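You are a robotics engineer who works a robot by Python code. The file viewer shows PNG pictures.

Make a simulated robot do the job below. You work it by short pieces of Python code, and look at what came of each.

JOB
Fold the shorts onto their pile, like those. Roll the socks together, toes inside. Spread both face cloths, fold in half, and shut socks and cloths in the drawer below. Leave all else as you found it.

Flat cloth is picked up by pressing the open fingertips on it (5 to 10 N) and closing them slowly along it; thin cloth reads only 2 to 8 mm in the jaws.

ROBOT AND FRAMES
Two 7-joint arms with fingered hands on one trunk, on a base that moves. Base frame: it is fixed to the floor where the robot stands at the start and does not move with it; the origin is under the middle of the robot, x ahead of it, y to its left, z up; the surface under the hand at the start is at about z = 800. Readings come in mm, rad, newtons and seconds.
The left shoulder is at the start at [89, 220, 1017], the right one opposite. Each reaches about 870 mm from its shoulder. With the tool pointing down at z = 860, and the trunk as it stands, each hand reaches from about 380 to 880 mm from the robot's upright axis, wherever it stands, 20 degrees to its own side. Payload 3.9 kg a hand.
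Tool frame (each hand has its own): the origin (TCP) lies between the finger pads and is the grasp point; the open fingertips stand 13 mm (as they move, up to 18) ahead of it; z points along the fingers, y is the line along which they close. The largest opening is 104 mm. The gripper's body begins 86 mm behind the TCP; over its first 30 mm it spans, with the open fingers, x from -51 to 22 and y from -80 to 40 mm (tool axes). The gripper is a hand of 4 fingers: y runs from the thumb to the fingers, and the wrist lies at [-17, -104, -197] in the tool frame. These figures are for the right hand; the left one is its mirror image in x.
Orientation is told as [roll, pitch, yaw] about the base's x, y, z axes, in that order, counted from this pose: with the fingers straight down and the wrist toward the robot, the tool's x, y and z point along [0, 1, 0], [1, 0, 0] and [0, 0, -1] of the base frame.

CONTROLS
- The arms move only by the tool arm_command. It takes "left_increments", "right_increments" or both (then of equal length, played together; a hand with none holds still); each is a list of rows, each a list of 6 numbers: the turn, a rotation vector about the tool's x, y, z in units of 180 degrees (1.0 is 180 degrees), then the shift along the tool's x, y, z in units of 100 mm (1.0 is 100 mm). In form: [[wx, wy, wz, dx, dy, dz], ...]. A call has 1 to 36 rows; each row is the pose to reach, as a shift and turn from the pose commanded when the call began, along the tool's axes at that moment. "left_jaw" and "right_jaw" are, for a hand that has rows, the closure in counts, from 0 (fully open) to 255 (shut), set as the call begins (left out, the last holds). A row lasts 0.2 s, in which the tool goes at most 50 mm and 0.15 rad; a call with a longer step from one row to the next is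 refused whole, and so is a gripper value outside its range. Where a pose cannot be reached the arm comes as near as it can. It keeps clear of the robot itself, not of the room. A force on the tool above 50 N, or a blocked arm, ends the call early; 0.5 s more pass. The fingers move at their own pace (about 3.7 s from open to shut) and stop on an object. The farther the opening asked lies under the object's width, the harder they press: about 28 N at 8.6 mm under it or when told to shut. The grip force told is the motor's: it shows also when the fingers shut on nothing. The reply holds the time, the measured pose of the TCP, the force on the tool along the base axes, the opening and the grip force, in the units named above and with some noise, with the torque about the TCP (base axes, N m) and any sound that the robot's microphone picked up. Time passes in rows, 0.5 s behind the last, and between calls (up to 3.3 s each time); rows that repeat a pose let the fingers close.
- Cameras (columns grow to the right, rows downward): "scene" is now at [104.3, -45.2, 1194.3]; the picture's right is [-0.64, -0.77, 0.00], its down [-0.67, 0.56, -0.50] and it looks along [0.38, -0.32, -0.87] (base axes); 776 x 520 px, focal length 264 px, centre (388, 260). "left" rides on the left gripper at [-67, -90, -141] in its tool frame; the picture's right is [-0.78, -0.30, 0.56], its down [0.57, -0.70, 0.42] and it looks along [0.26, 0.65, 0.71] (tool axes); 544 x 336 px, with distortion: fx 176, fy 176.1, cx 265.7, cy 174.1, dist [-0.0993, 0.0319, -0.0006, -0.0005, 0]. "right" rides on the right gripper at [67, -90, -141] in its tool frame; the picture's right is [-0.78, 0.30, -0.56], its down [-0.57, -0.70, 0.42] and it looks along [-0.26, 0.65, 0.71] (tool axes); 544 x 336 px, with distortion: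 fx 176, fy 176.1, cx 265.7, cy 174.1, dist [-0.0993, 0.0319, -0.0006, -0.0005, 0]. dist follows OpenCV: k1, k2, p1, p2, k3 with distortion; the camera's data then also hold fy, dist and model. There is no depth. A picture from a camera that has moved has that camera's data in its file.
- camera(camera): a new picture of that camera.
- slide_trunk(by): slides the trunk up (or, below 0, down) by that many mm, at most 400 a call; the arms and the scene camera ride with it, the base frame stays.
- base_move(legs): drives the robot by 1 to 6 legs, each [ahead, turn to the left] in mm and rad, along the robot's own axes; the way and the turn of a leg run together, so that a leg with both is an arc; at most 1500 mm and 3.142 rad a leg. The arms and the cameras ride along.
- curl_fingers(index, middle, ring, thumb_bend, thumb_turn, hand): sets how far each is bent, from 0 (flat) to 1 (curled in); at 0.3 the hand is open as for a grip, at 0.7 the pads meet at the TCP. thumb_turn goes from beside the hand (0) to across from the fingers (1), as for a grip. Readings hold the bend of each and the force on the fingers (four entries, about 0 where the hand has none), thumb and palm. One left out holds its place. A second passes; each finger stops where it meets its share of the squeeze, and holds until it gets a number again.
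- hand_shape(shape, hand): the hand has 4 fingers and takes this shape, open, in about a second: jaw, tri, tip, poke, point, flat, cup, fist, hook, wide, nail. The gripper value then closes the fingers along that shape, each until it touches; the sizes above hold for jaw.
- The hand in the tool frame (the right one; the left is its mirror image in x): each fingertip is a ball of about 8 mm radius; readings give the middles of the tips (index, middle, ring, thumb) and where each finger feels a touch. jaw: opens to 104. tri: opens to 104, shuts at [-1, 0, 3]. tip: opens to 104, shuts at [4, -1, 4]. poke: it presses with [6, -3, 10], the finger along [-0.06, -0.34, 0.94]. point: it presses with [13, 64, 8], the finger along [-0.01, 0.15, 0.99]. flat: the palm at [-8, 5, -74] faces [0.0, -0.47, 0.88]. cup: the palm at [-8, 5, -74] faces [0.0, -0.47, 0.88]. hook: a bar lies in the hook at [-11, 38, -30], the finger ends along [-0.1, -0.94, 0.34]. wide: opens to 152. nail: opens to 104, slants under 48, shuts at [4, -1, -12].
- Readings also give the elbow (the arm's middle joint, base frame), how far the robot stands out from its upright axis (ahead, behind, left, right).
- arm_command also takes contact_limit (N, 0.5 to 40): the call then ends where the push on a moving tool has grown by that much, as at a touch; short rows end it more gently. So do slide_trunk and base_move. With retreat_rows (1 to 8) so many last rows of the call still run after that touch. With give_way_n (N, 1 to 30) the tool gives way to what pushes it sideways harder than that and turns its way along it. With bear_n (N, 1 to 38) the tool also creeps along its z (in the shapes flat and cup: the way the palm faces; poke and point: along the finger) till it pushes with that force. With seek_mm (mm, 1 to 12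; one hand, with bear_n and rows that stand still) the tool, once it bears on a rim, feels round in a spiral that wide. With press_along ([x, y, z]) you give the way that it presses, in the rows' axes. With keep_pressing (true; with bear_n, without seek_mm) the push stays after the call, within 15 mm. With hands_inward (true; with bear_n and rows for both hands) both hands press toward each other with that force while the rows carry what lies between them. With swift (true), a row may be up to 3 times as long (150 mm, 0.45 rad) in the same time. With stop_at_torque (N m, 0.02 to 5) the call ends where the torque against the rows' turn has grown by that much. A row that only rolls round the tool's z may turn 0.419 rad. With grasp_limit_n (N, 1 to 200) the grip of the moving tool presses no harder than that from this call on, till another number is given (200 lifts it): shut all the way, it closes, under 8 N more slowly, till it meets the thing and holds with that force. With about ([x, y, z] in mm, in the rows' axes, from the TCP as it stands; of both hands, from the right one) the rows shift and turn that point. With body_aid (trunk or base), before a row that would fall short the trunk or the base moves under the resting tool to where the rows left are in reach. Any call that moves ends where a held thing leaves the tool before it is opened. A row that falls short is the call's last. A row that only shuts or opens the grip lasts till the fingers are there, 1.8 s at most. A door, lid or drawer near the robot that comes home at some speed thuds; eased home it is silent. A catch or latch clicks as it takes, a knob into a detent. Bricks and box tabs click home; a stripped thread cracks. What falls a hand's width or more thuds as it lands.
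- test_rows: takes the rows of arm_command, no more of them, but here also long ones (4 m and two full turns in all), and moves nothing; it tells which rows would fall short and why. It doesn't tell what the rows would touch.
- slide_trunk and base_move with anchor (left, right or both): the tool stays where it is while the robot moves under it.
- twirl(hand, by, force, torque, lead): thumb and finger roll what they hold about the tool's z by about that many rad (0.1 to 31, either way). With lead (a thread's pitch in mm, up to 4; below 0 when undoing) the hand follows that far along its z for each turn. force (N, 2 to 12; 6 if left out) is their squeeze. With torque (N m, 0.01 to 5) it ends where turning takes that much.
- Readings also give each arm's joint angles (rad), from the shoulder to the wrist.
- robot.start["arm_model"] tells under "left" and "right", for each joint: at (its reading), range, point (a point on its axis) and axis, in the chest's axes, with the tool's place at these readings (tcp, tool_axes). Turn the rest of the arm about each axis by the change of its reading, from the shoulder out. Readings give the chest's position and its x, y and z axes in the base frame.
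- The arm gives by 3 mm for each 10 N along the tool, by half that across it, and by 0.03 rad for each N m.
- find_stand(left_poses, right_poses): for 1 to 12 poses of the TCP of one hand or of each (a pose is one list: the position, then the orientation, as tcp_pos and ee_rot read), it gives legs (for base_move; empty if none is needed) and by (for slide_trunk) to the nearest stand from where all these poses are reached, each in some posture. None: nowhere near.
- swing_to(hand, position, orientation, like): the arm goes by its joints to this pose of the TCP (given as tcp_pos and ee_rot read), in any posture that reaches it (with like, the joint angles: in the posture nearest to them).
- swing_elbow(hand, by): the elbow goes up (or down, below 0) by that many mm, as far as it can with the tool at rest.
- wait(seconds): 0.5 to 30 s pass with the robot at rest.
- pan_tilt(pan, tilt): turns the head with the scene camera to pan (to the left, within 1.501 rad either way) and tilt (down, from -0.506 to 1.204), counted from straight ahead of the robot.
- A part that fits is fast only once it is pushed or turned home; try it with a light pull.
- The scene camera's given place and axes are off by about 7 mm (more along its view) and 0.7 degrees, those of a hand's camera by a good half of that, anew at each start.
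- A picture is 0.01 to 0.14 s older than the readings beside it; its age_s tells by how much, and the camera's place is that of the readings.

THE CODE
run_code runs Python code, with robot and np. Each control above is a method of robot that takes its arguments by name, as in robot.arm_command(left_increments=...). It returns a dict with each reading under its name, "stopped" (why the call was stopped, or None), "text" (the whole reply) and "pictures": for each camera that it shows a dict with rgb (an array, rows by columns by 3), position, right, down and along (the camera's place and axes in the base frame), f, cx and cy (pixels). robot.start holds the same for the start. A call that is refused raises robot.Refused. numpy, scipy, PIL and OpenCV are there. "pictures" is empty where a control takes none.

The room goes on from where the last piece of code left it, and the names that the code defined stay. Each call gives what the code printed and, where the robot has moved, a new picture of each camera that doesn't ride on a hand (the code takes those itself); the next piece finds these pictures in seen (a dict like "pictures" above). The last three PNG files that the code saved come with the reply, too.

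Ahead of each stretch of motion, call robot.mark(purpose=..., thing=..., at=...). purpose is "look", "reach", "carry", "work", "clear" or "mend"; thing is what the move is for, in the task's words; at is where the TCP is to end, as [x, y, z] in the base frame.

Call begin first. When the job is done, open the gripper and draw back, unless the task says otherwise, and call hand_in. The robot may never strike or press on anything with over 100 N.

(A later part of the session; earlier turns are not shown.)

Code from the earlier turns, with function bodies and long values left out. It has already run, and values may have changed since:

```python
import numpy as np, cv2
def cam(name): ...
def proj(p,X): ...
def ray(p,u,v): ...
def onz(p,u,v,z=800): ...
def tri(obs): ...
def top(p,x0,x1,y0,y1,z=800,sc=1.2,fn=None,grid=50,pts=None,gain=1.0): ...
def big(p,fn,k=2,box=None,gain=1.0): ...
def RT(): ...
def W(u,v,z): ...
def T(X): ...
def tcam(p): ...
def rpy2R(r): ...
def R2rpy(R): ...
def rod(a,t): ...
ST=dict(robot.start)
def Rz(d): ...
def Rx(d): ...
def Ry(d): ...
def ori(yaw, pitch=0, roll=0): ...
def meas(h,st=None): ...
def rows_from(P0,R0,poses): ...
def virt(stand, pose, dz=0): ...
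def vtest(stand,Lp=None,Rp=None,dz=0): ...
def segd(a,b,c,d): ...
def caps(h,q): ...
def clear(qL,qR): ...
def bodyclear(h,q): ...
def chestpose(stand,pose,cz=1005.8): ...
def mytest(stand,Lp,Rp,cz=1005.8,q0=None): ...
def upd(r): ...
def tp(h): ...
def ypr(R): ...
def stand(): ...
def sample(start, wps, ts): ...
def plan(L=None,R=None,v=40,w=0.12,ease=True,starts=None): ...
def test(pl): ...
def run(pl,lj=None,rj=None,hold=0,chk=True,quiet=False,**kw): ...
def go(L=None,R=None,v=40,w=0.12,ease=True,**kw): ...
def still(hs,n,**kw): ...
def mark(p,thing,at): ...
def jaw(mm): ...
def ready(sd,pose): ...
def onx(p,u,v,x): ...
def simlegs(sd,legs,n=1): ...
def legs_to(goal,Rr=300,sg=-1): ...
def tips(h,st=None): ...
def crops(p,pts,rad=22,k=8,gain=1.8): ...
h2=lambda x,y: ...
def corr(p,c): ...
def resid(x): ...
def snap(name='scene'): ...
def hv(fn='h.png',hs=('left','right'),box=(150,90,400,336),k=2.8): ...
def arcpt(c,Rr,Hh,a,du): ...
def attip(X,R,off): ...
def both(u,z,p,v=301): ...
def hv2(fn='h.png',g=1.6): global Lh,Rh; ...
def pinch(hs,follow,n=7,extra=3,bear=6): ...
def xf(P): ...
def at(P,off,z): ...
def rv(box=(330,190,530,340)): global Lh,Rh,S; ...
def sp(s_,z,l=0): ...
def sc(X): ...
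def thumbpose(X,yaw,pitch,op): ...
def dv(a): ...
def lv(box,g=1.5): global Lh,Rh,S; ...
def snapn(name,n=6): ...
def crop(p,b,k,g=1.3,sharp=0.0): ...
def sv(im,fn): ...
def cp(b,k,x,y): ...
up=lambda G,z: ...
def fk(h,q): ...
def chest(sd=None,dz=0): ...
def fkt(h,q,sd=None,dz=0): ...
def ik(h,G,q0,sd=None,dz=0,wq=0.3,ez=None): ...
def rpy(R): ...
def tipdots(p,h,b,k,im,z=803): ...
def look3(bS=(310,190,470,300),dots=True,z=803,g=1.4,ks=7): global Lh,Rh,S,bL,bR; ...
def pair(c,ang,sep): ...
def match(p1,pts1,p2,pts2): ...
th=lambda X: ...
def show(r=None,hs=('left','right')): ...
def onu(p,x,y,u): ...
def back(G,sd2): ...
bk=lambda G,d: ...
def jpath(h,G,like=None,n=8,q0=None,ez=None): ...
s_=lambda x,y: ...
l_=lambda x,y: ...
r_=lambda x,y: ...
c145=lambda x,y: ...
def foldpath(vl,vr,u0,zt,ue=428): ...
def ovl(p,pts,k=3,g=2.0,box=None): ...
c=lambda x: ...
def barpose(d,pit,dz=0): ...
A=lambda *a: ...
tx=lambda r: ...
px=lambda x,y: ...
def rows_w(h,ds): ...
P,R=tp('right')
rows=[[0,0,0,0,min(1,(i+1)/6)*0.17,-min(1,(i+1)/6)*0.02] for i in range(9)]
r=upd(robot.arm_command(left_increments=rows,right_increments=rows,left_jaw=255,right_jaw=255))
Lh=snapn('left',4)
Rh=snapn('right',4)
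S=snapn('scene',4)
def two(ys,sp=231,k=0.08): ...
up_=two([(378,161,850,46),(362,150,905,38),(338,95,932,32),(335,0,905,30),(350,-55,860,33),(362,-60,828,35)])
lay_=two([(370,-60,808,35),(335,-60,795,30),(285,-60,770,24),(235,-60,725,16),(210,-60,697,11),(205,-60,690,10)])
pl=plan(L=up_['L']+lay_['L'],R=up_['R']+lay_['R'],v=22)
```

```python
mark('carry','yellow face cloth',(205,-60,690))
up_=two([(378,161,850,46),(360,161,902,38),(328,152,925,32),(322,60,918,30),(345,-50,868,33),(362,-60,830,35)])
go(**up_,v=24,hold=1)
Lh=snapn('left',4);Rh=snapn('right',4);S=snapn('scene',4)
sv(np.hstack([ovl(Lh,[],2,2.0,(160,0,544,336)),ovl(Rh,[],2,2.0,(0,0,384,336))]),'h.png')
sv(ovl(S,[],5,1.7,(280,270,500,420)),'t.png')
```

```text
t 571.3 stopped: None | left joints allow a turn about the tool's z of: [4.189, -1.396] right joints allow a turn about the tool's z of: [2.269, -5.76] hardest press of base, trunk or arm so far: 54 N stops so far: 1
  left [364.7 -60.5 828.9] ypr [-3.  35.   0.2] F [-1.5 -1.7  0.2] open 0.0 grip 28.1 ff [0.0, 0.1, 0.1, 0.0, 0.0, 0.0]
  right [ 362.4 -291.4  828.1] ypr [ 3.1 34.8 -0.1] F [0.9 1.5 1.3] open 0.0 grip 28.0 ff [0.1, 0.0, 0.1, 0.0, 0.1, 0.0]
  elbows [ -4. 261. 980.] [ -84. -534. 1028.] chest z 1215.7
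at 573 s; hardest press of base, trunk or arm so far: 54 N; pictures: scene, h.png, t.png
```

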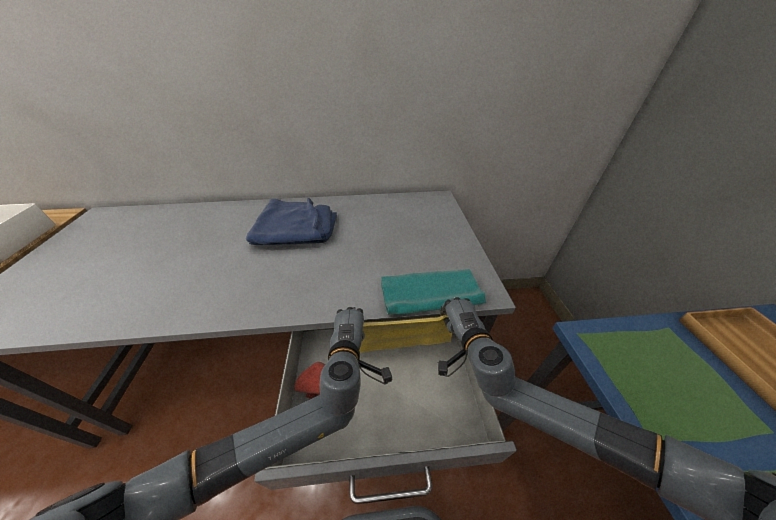

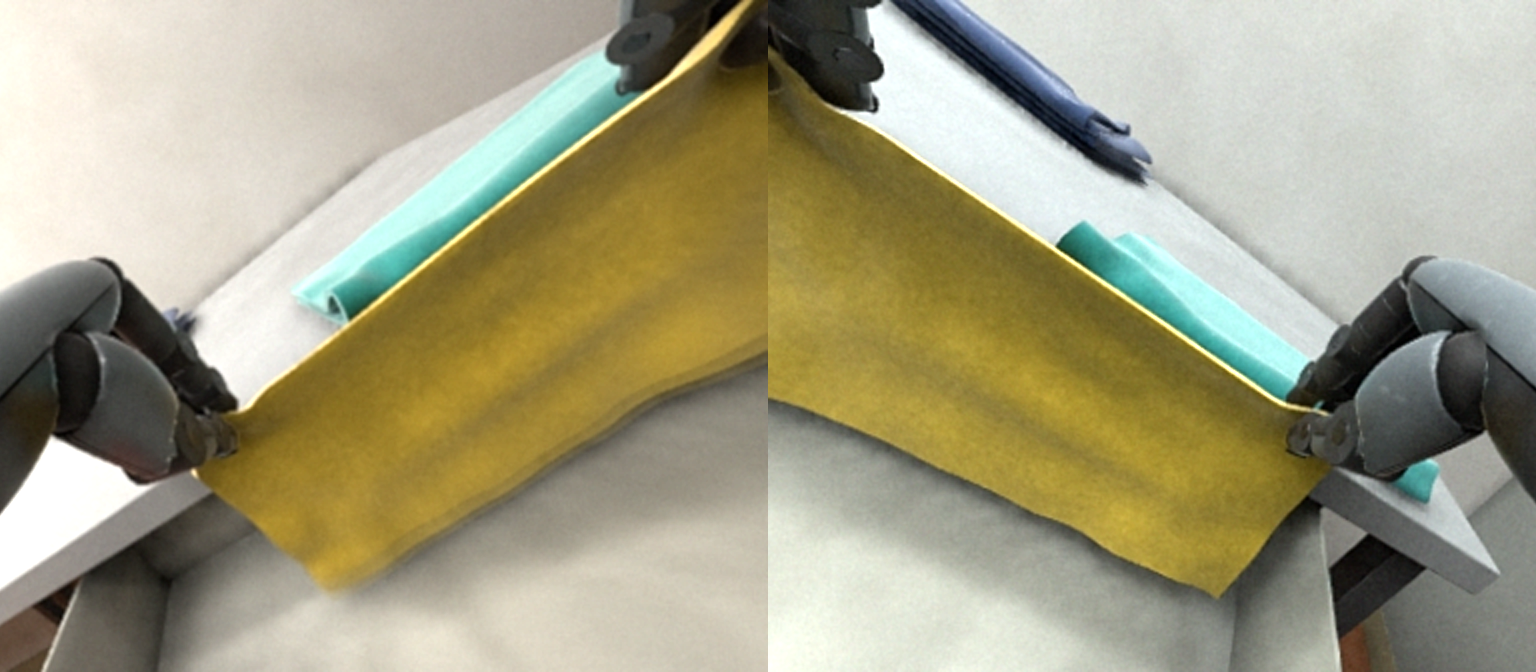

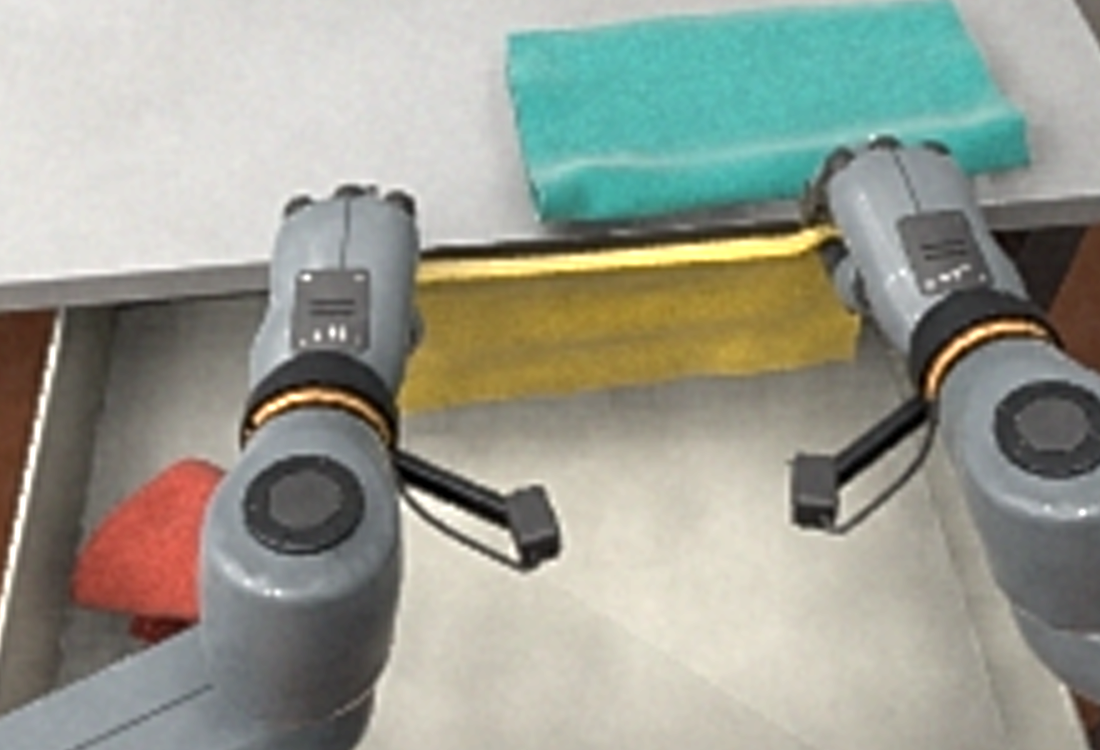

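```python
Lh=snapn('left',3);Rh=snapn('right',3);S=snapn('scene',4)
print(tri([(Rh,225,298),(S,450.1,340.9)]))
for uu in (360,375,390):
    print(uu,onu(Rh,225,298,uu).round(),onu(Lh,160+335/2,592/2,uu).round(),onu(S,450.1,340.9,uu).round(),onu(S,280+560/5-.5,270+393/5-.5,uu).round(),onu(Lh,160+560/2,462/2,uu).round(),onu(Rh,(960-768)/2,477/2,uu).round())
sv(np.hstack([ovl(Lh,[],2,2.0,(160,0,544,336)),ovl(Rh,[],2,2.0,(0,0,384,336))]),'h.png')
```

```text
(array([ 379.4, -338.6,  670.8]), [0.5823738868780595, 0.5823738868779689])
360 [ 360. -326.  696.] [360. -47. 688.] [ 360. -328.  705.] [ 360. -150.  695.] [ 360. -190.  695.] [ 360. -166.  682.]
375 [ 375. -335.  677.] [375. -39. 667.] [ 375. -337.  678.] [ 375. -152.  668.] [ 375. -197.  675.] [ 375. -160.  662.]
390 [ 390. -345.  658.] [390. -32. 647.] [ 390. -345.  651.] [ 390. -154.  641.] [ 390. -204.  655.] [ 390. -153.  641.]
at 573 s; hardest press of base, trunk or arm so far: 54 N; pictures: h.png
```

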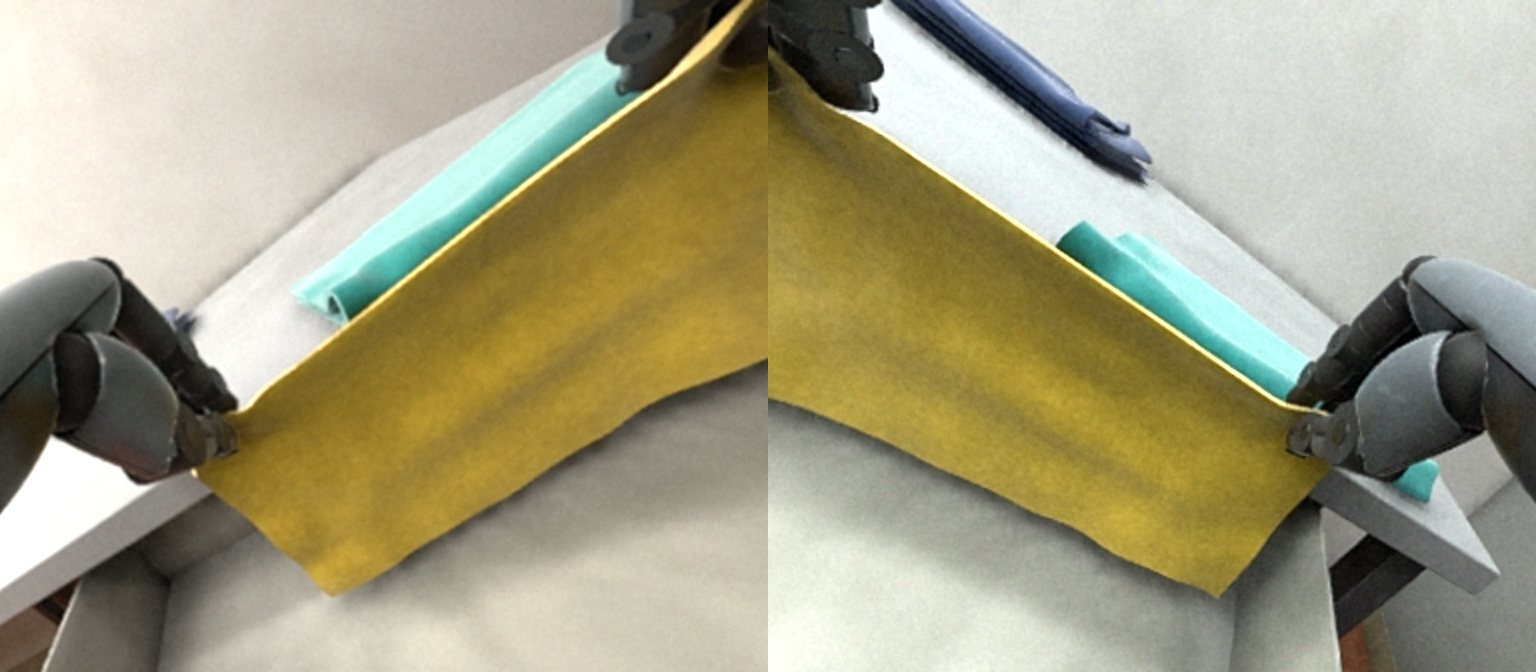

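```python
def onv(p,x,y,v):
    d=ray(p,x,y);o=np.asarray(p['position']);return o+d*(v-o[1])/d[1]
Lh=snapn('left',6);Rh=snapn('right',6)
def ymask(p):
    a=p['rgb'].astype(float);return (a[...,0]+a[...,1])/2-1.6*a[...,2]
for p,nm,vs,side in((Lh,'L',(-26,-34),0),(Rh,'R',(-325,-333),1)):
    m=ymask(p)>8
    for y in range(238,300,5):
        xs=np.where(m[y,(240 if side==0 else 200):(345 if side==0 else 300)])[0]
        if len(xs)==0: continue
        x=(240+xs[0]-.5) if side==0 else (200+xs[-1]+.5)
        print(nm,y,x,[onv(p,x,y,v)[[0,2]].round() for v in vs])
sv(np.hstack([ovl(Lh,[],5,2.4,(230,190,390,320)),ovl(Rh,[],5,2.4,(150,190,310,320))]),'h.png')
```

```text
L 238 259.5 [array([379., 796.]), array([364., 804.])]
L 243 264.5 [array([379., 787.]), array([365., 796.])]
L 248 269.5 [array([379., 777.]), array([365., 787.])]
L 253 276.5 [array([383., 763.]), array([368., 774.])]
L 258 282.5 [array([385., 750.]), array([370., 763.])]
L 263 287.5 [array([385., 740.]), array([370., 753.])]
L 268 293.5 [array([387., 726.]), array([372., 740.])]
L 273 298.5 [array([388., 714.]), array([372., 729.])]
L 278 304.5 [array([390., 699.]), array([374., 715.])]
L 283 311.5 [array([394., 680.]), array([379., 698.])]
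L 288 315.5 [array([392., 670.]), array([377., 689.])]
L 293 319.5 [array([390., 660.]), array([375., 679.])]
R 238 276.5 [array([375., 797.]), array([389., 790.])]
R 243 272.5 [array([373., 790.]), array([387., 782.])]
R 248 269.5 [array([370., 784.]), array([384., 776.])]
R 253 264.5 [array([370., 775.]), array([383., 766.])]
R 258 259.5 [array([370., 766.]), array([383., 756.])]
R 263 254.5 [array([370., 756.]), array([383., 745.])]
R 268 251.5 [array([366., 750.]), array([380., 739.])]
R 273 247.5 [array([365., 743.]), array([378., 731.])]
R 278 243.5 [array([363., 735.]), array([376., 722.])]
R 283 238.5 [array([363., 725.]), array([375., 711.])]
R 288 233.5 [array([362., 714.]), array([375., 700.])]
R 293 229.5 [array([360., 706.]), array([373., 691.])]
at 573 s; hardest press of base, trunk or arm so far: 54 N; pictures: h.png
```

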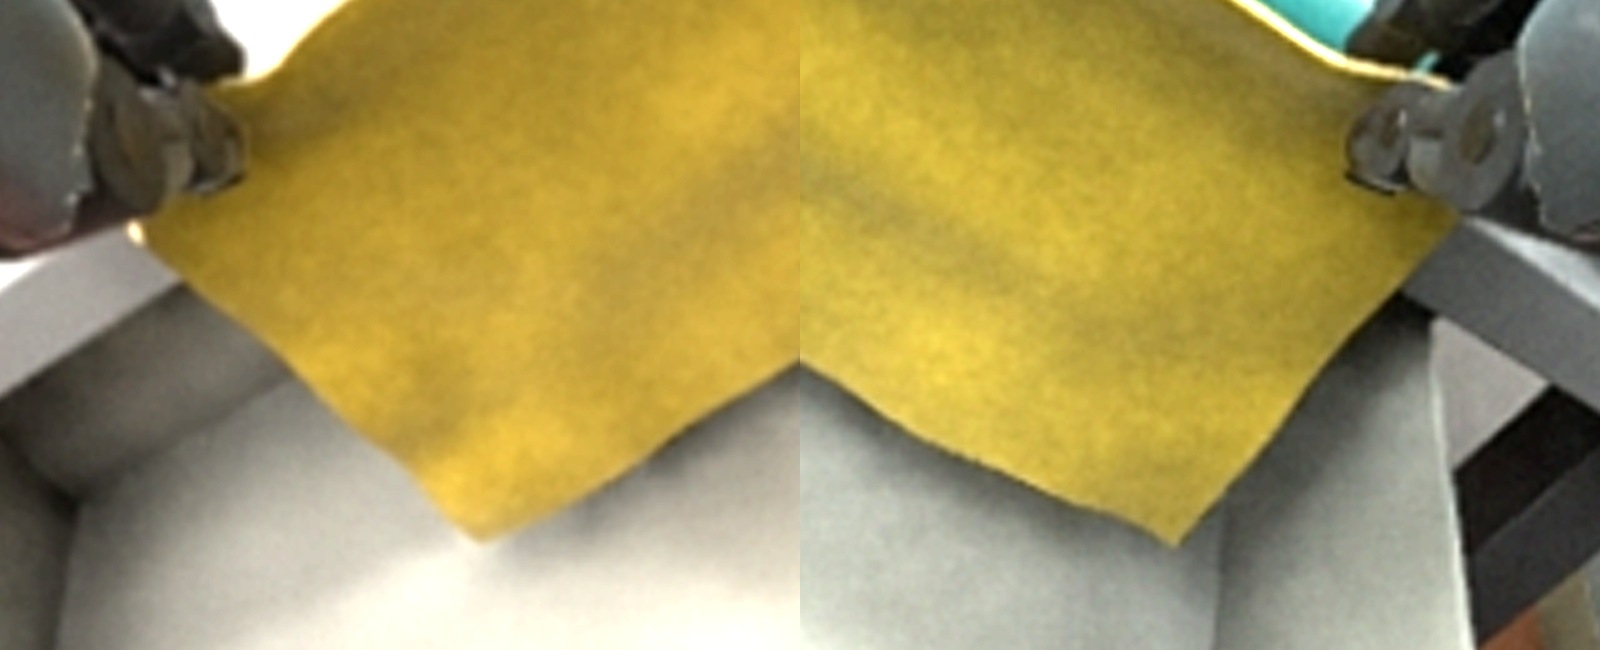

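```python
lay_=two([(366,-60,819,35),(330,-60,808,31),(280,-60,785,25),(234,-60,738,17),(208,-60,700,12),(202,-60,690,11)])
go(**lay_,v=15)
Lh=snapn('left',4);Rh=snapn('right',4);S=snapn('scene',4)
sv(np.hstack([ovl(Lh,[],2,2.0,(160,0,544,336)),ovl(Rh,[],2,2.0,(0,0,384,336))]),'h.png')
top(S,60,480,-400,180,z=676,sc=1.9,fn='t.png',gain=1.6);
```

```text
t 576.9 stopped: None | left joints allow a turn about the tool's z of: [4.363, -1.396] right joints allow a turn about the tool's z of: [2.443, -5.934] hardest press of base, trunk or arm so far: 54 N stops so far: 1
  left [201.9 -60.9 690.8] ypr [-2.7 11.2  0.1] F [-0.3 -1.6  1.6] open 0.0 grip 27.1 ff [0.1, 0.1, 0.0, 0.0, 0.0, 0.0]
  right [ 201.9 -290.3  689.8] ypr [ 2.8 11.2  0.2] F [0.6 1.6 1.5] open 0.0 grip 27.8 ff [0.0, 0.0, 0.0, 0.0, 0.0, 0.0]
  elbows [-77. 262. 959.] [-138. -537. 1031.] chest z 1216.1
at 577 s; hardest press of base, trunk or arm so far: 54 N; pictures: scene, h.png, t.png
```

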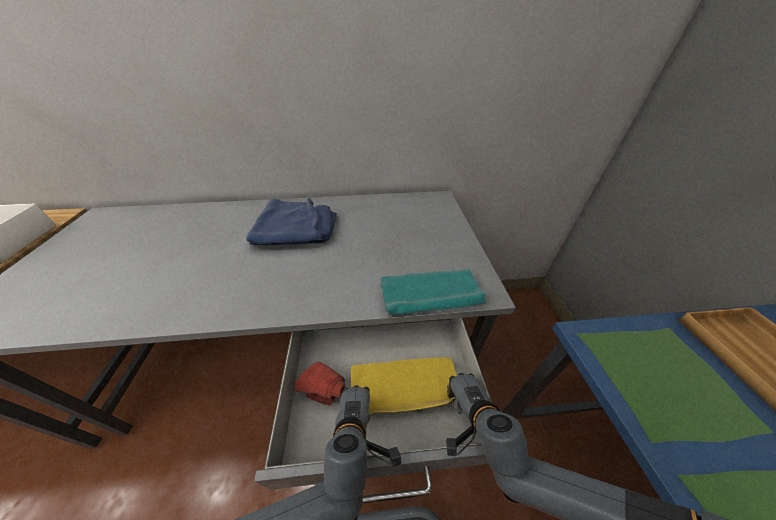

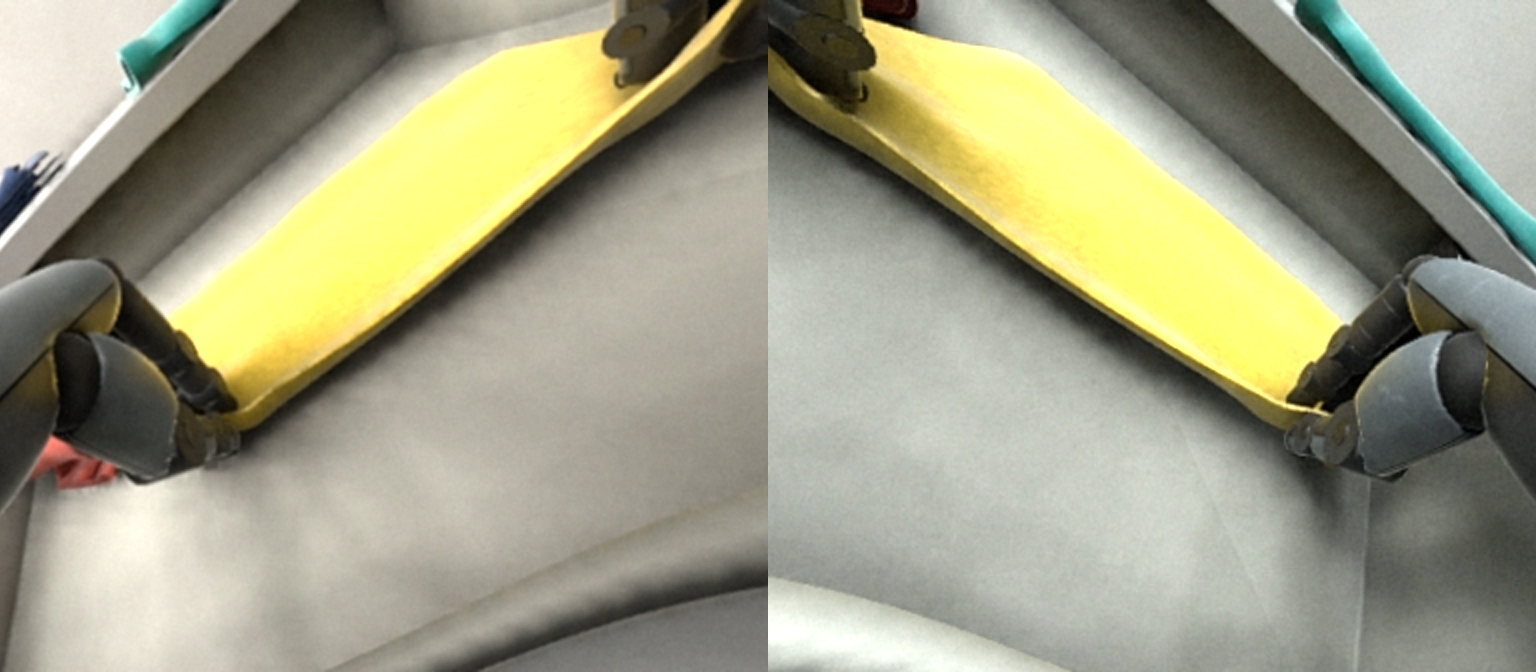

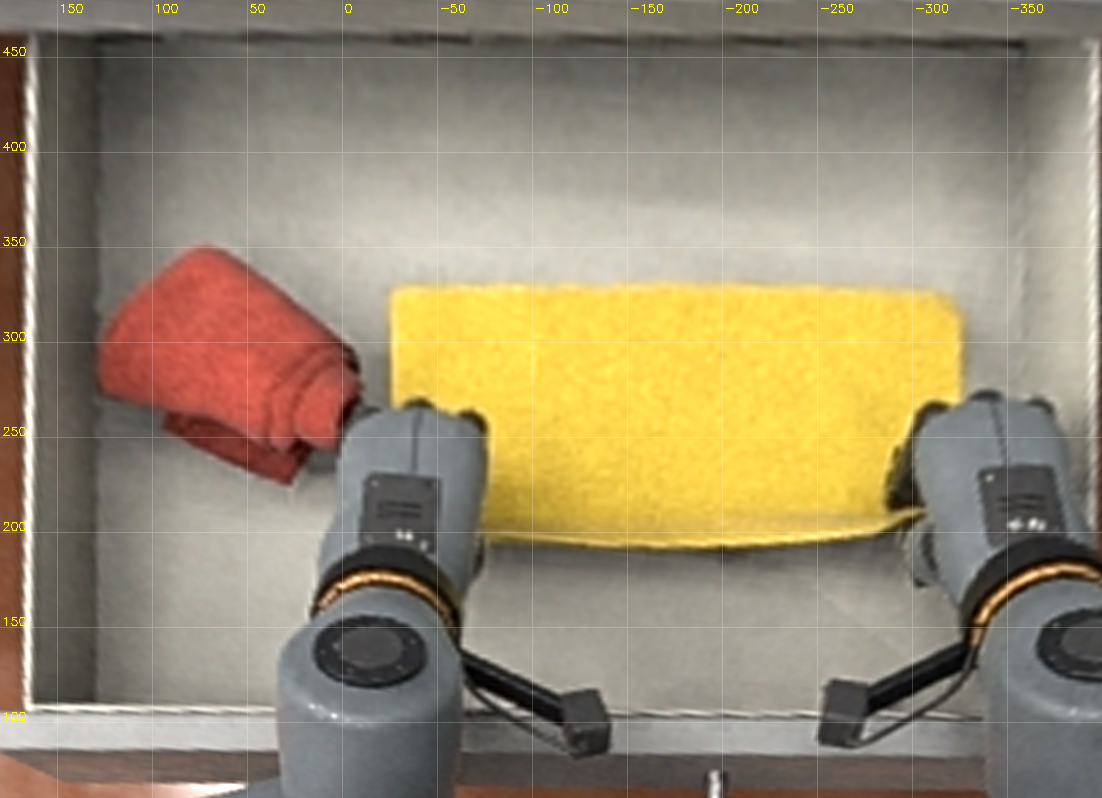

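```python
S=snapn('scene',10);Lh=snapn('left',6);Rh=snapn('right',6)
a=top(Lh,170,380,-370,0,z=677,sc=2.2,gain=1.3);b=top(Rh,170,380,-370,0,z=677,sc=2.2,gain=1.3);sv(np.vstack([a,b]),'u.png')
sv(ovl(S,[],10,1.5,(410,345,480,400)),'t.png')
sv(ovl(Lh,[],7,1.4,(360,0,480,80)),'h.png')
```

```text
at 577 s; hardest press of base, trunk or arm so far: 54 N; pictures: u.png, t.png, h.png
```

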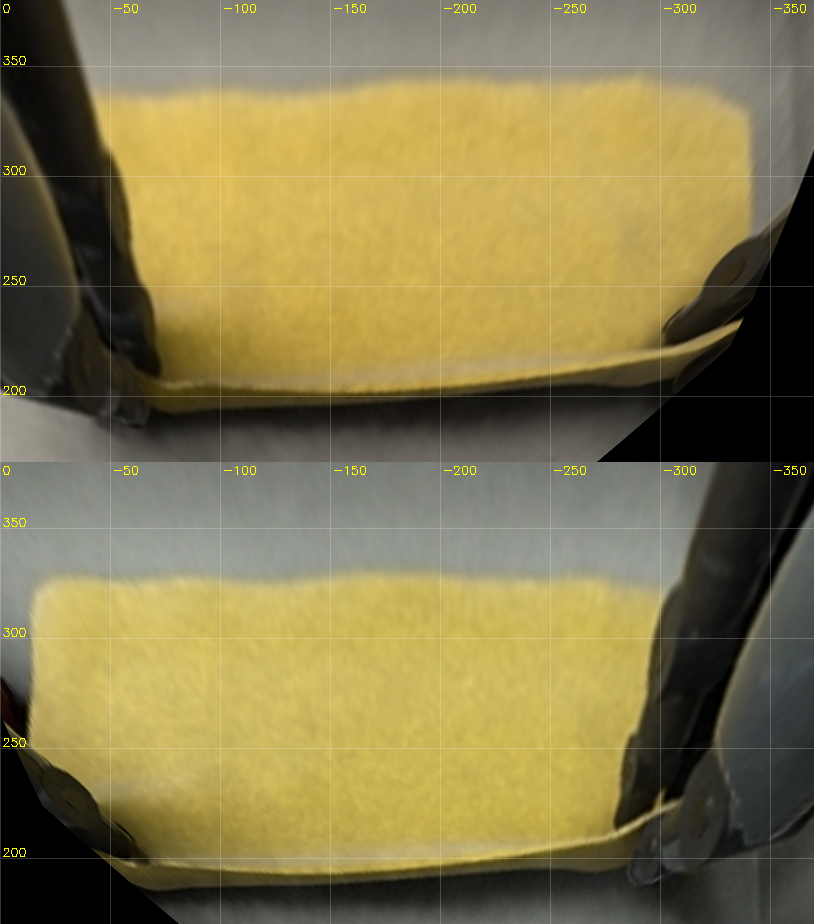

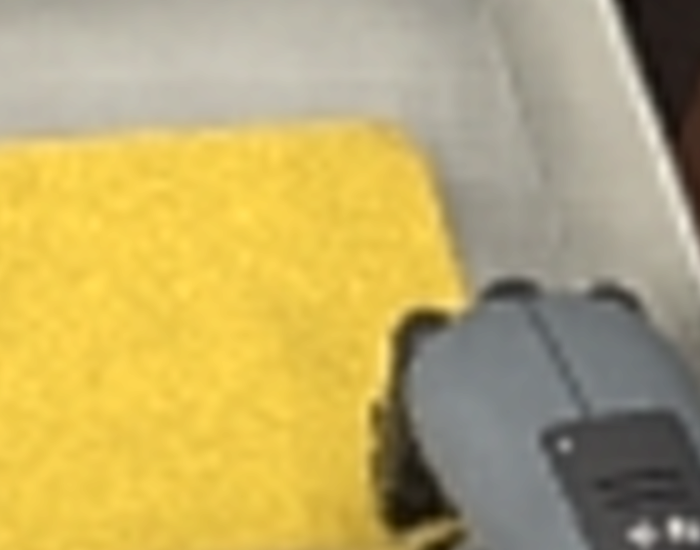

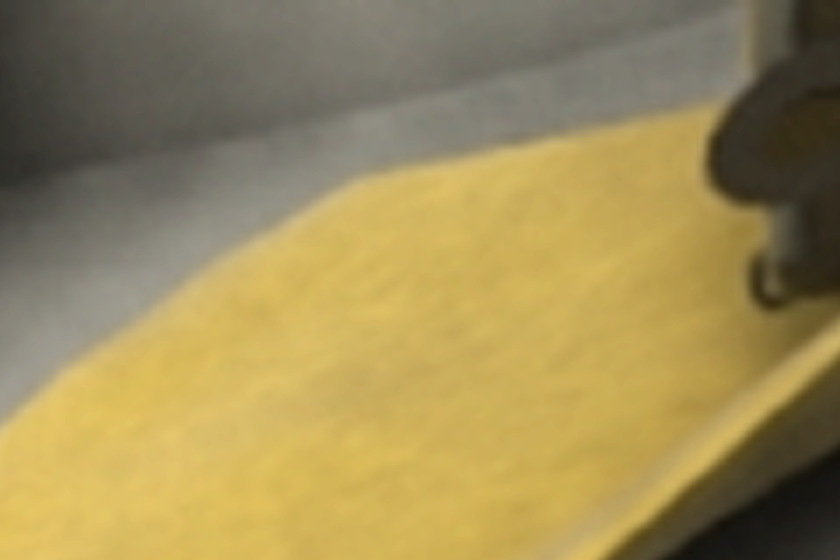

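```python
mark('clear','yellow face cloth',(215,-60,790))
rel=two([(200,-60,690,11),(197,-60,691,10),(194,-60,692,9),(191,-60,693,8),(188,-60,695,7),(185,-60,699,6),(183,-60,707,5),(183,-60,722,5),(188,-61,745,7),(200,-66,772,11),(222,-76,800,16),(250,-92,826,21),(278,-110,846,26),(298,-124,857,29),(305,-130,860,30)],sp=230)
pl={'left':rel['L'],'right':rel['R']};print(test(pl))
run(pl,lj=jaw(34),rj=jaw(34))
Lh=snapn('left',4);Rh=snapn('right',4);S=snapn('scene',6)
sv(np.hstack([ovl(Lh,[],2,1.8,(160,0,544,336)),ovl(Rh,[],2,1.8,(0,0,384,336))]),'h.png')
top(S,60,480,-400,180,z=676,sc=1.9,fn='t.png',gain=1.6);
```

```text
every row is in reach
t 580.4 stopped: None | left joints allow a turn about the tool's z of: [2.443, -1.047] right joints allow a turn about the tool's z of: [2.443, -5.236] hardest press of base, trunk or arm so far: 54 N stops so far: 1
  left [ 305.3 -129.4  859.5] ypr [-2.8 29.7 -0.1] F [-1.5  0.1  0.1] open 34.2 grip 0.1 ff [0.0, 0.1, 0.0, 0.1, 0.0, 0.0]
  right [ 305.6 -360.4  860.3] ypr [ 3.2 29.9 -0.1] F [ 0.4 -0.5  1.5] open 33.3 grip 0.1 ff [0.0, 0.0, 0.0, 0.0, 0.0, 0.0]
  elbows [ -3. 218. 962.] [-131. -585. 1110.] chest z 1215.9
at 580 s; hardest press of base, trunk or arm so far: 54 N; pictures: scene, h.png, t.png
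```

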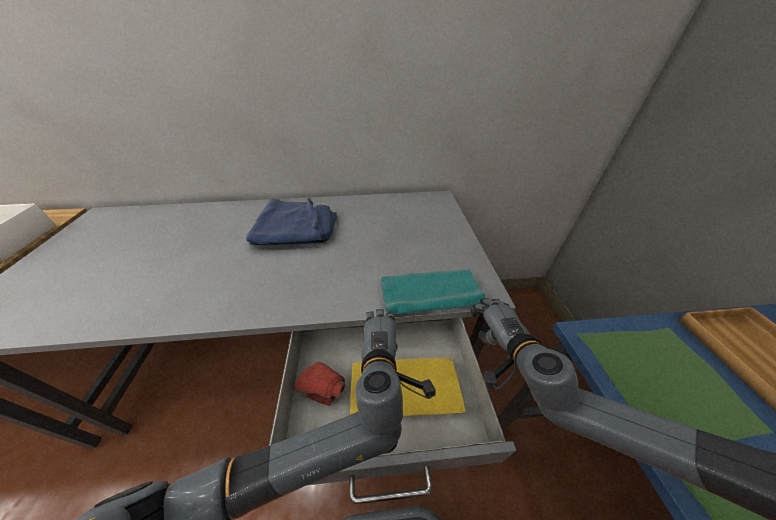

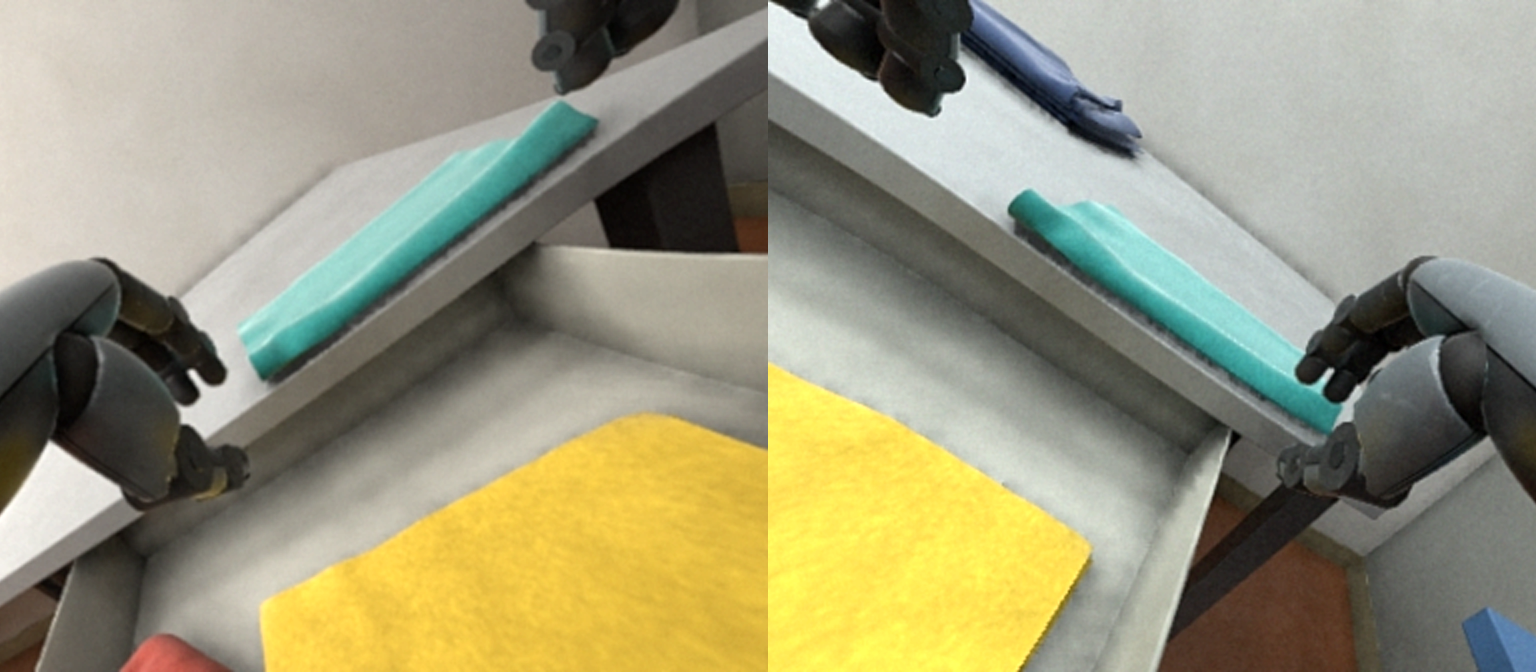

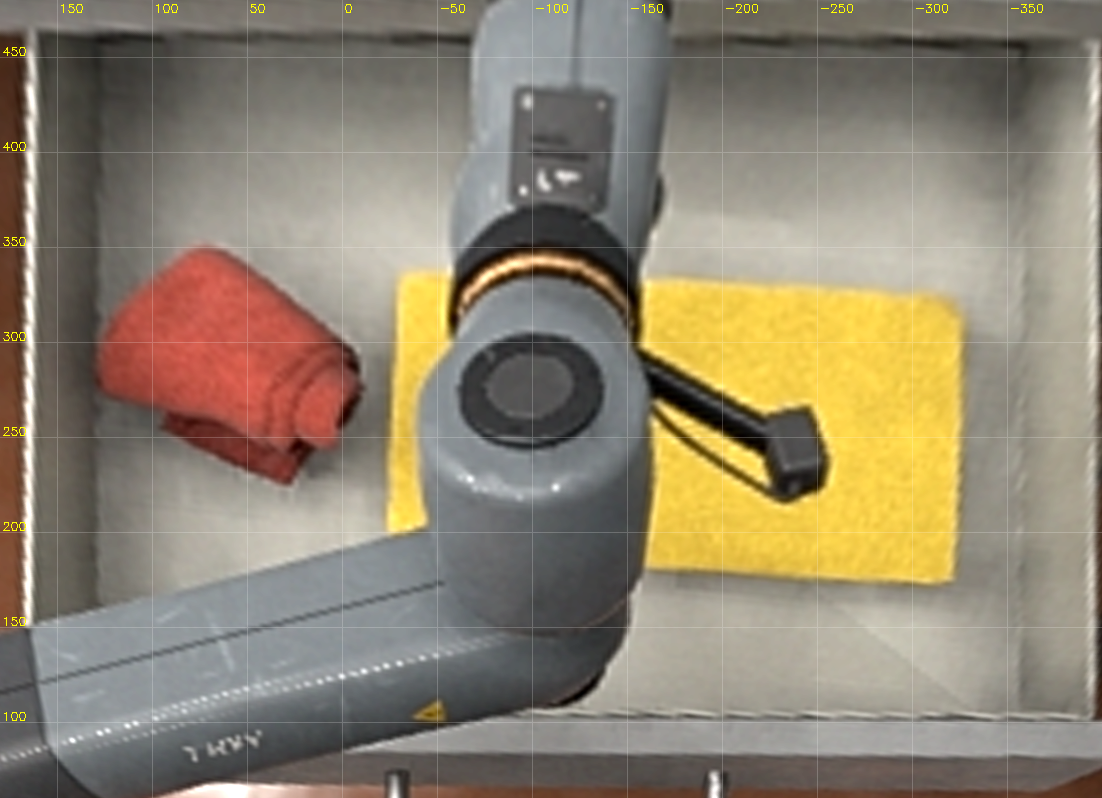

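```python
S=snapn('scene',10);Lh=snapn('left',8);Rh=snapn('right',8)
def gridov(p,box,k,g,pts=()):
    im=ovl(p,pts,k,g,box).copy()
    for x in range((box[0]//10+1)*10,box[2],10):
        cv2.line(im,(int((x+.5-box[0])*k),0),(int((x+.5-box[0])*k),6),(255,255,0),1);cv2.putText(im,str(x),(int((x-box[0])*k)-10,18),0,0.35,(255,255,0),1)
    for y in range((box[1]//10+1)*10,box[3],10):
        cv2.line(im,(0,int((y+.5-box[1])*k)),(6,int((y+.5-box[1])*k)),(255,255,0),1);cv2.putText(im,str(y),(8,int((y-box[1])*k)+8),0,0.35,(255,255,0),1)
    return im
pts=[(396,v,800) for v in range(-450,-100,50)]
sv(gridov(S,(370,260,500,325),9,1.5,pts),'t.png')
sv(gridov(Lh,(270,40,470,200),5,1.6,pts),'h.png')
sv(gridov(Rh,(110,85,300,230),5,1.6,pts),'u.png')
```

```text
at 580 s; hardest press of base, trunk or arm so far: 54 N; pictures: t.png, h.png, u.png
```

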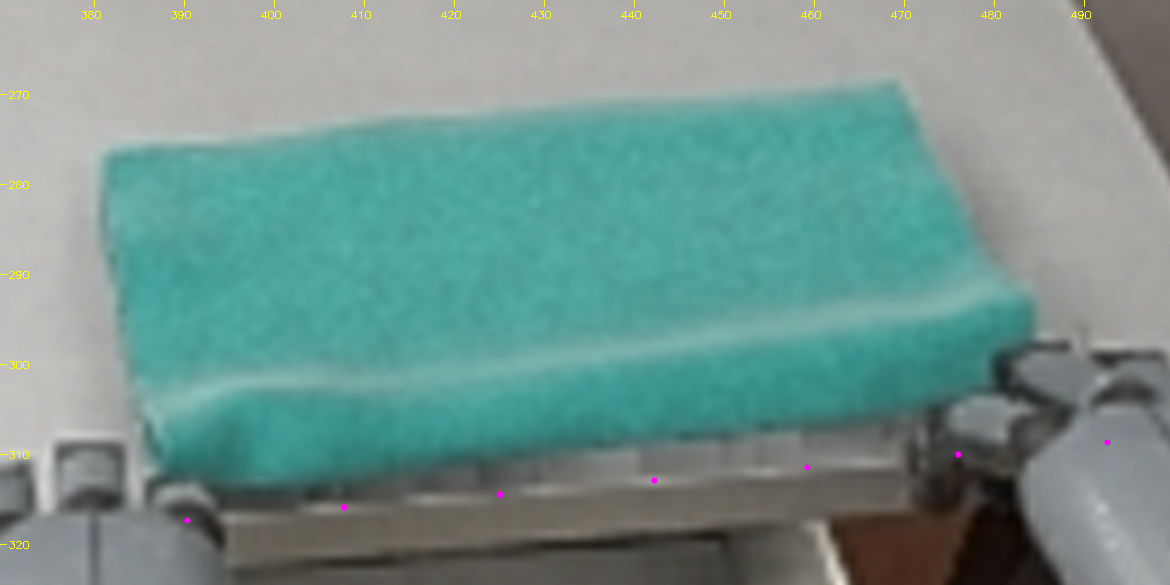

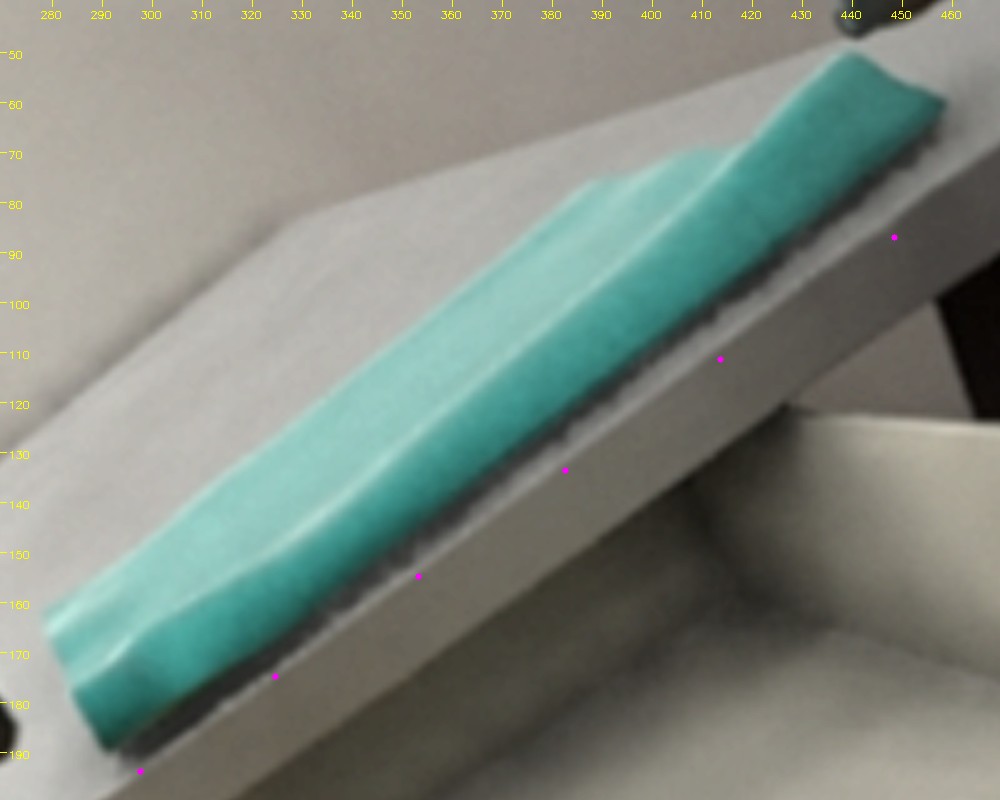

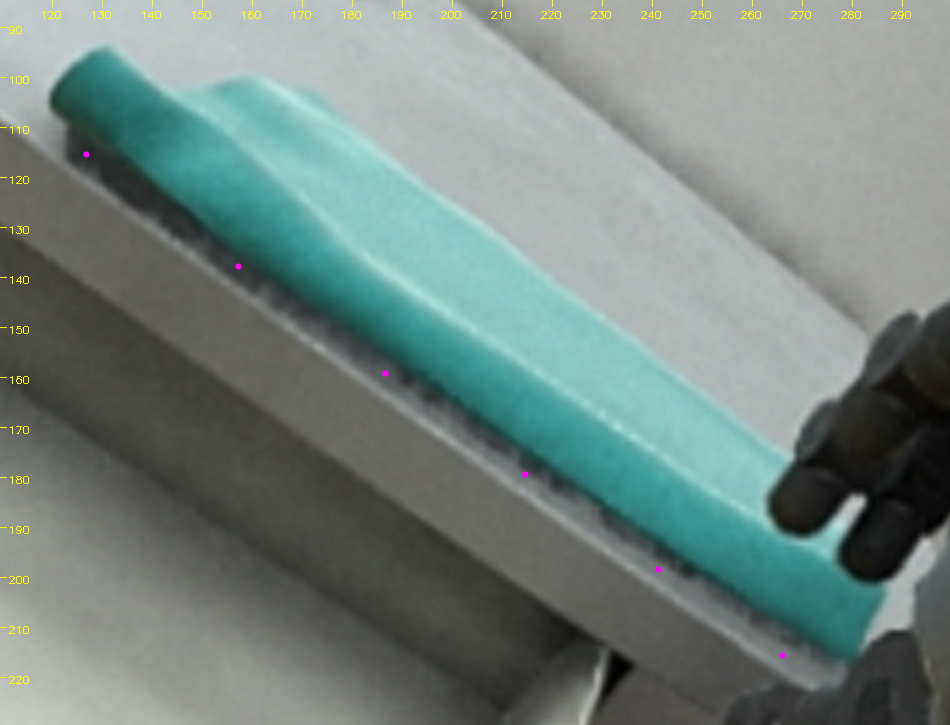

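```python
def line(p,x,y,zs=(805,812,820,828,836)): return [onz(p,x,y,z)[:2].round().astype(int).tolist() for z in zs]
for nm,p,xy in (('S front bottom L',S,(398,313.7)),('S ridge L',S,(398,301.5)),('S front R',S,(474,304.5)),('S ridge R',S,(472,293)),('S tip R',S,(484,292.5)),
   ('L ridge near L',Lh,(305,162)),('L front near L',Lh,(308,177)),('L ridge R',Lh,(425,63)),('L front R',Lh,(440,76)),('L tip R',Lh,(440,50)),
   ('R ridge L',Rh,(145,103)),('R front L',Rh,(136,118)),('R ridge R',Rh,(272,193)),('R front R',Rh,(268,208))):
    print(nm,line(p,*xy))
print(tri([(S,484,292.5),(Lh,440,50)]))
```

```text
S front bottom L [[403, -173], [398, -172], [392, -171], [386, -170], [380, -169]]
S ridge L [[446, -178], [441, -177], [434, -176], [428, -175], [422, -174]]
S front R [[412, -399], [407, -395], [401, -392], [395, -388], [390, -384]]
S ridge R [[456, -408], [450, -404], [444, -400], [437, -396], [431, -392]]
S tip R [[454, -445], [448, -441], [442, -437], [436, -432], [429, -428]]
L ridge near L [[470, -188], [453, -188], [434, -188], [415, -188], [395, -188]]
L front near L [[412, -178], [399, -178], [383, -179], [367, -180], [352, -180]]
L ridge R [[510, -477], [491, -461], [470, -444], [448, -426], [426, -409]]
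L front R [[428, -422], [413, -410], [397, -396], [380, -381], [364, -367]]
L tip R [[518, -512], [499, -495], [477, -475], [455, -456], [433, -436]]
R ridge L [[459, -129], [442, -138], [423, -149], [404, -160], [385, -170]]
R front L [[397, -162], [383, -169], [368, -178], [353, -187], [338, -195]]
R ridge R [[480, -410], [462, -403], [442, -396], [421, -389], [401, -382]]
R front R [[413, -400], [399, -394], [383, -388], [367, -381], [350, -375]]
(array([ 424.9, -426.8,  839.5]), [1.7178081013295172, 1.7178081013295314])
at 580 s; hardest press of base, trunk or arm so far: 54 N; pictures: none, as the robot has not moved
```

```python
GL=(A(427,-171,823),ori(1,2));GR=(A(437,-400,823),ori(5,2))
mark('reach','green face cloth',GL[0])
Lw=[(A(385,-160,872),ori(-1,15)),(A(422,-170,855),ori(1,4)),GL];Rw=[(A(392,-390,872),ori(4,15)),(A(432,-399,855),ori(5,4)),GR]
pl=plan(L=Lw,R=Rw,v=24);print(test(pl))
run(pl,lj=jaw(53),rj=jaw(53))
print(tips('left'),tips('right'))
Lh=snapn('left',4);Rh=snapn('right',4);S=snapn('scene',4)
sv(np.hstack([ovl(Lh,[],4,1.5,(220,130,400,300)),ovl(Rh,[],4,1.5,(140,130,320,300))]),'h.png')
sv(ovl(S,[],7,1.5,(350,250,520,340)),'t.png')
```

```text
every row is in reach
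t 582.5 stopped: None | left joints allow a turn about the tool's z of: [1.92, -0.698] right joints allow a turn about the tool's z of: [1.222, -0.349] hardest press of base, trunk or arm so far: 54 N stops so far: 1
  left [ 427.3 -170.7  822.5] ypr [0.9 1.9 0.1] F [-0.6  0.3  0.2] open 51.3 grip 0.0 ff [0.2, 0.0, 0.0, 0.0, 0.0, 0.1]
  right [ 437.5 -399.9  822.1] ypr [5.  2.  0.2] F [ 0.2 -0.2  0.2] open 50.8 grip 0.1 ff [0.1, 0.0, 0.1, 0.0, 0.1, 0.0]
  elbows [  95.  112. 1010.] [  31. -559. 1147.] chest z 1215.9
[[ 461.7 -181.2  819.6]
 [ 461.4 -159.2  819.6]
 [ 461.3 -138.3  823.1]
 [ 391.8 -172.   818.6]] [[ 469.9 -386.5  819. ]
 [ 472.6 -408.8  819.5]
 [ 475.1 -428.8  823.6]
 [ 402.7 -402.3  817.9]]
at 583 s; hardest press of base, trunk or arm so far: 54 N; pictures: scene, h.png, t.png
```

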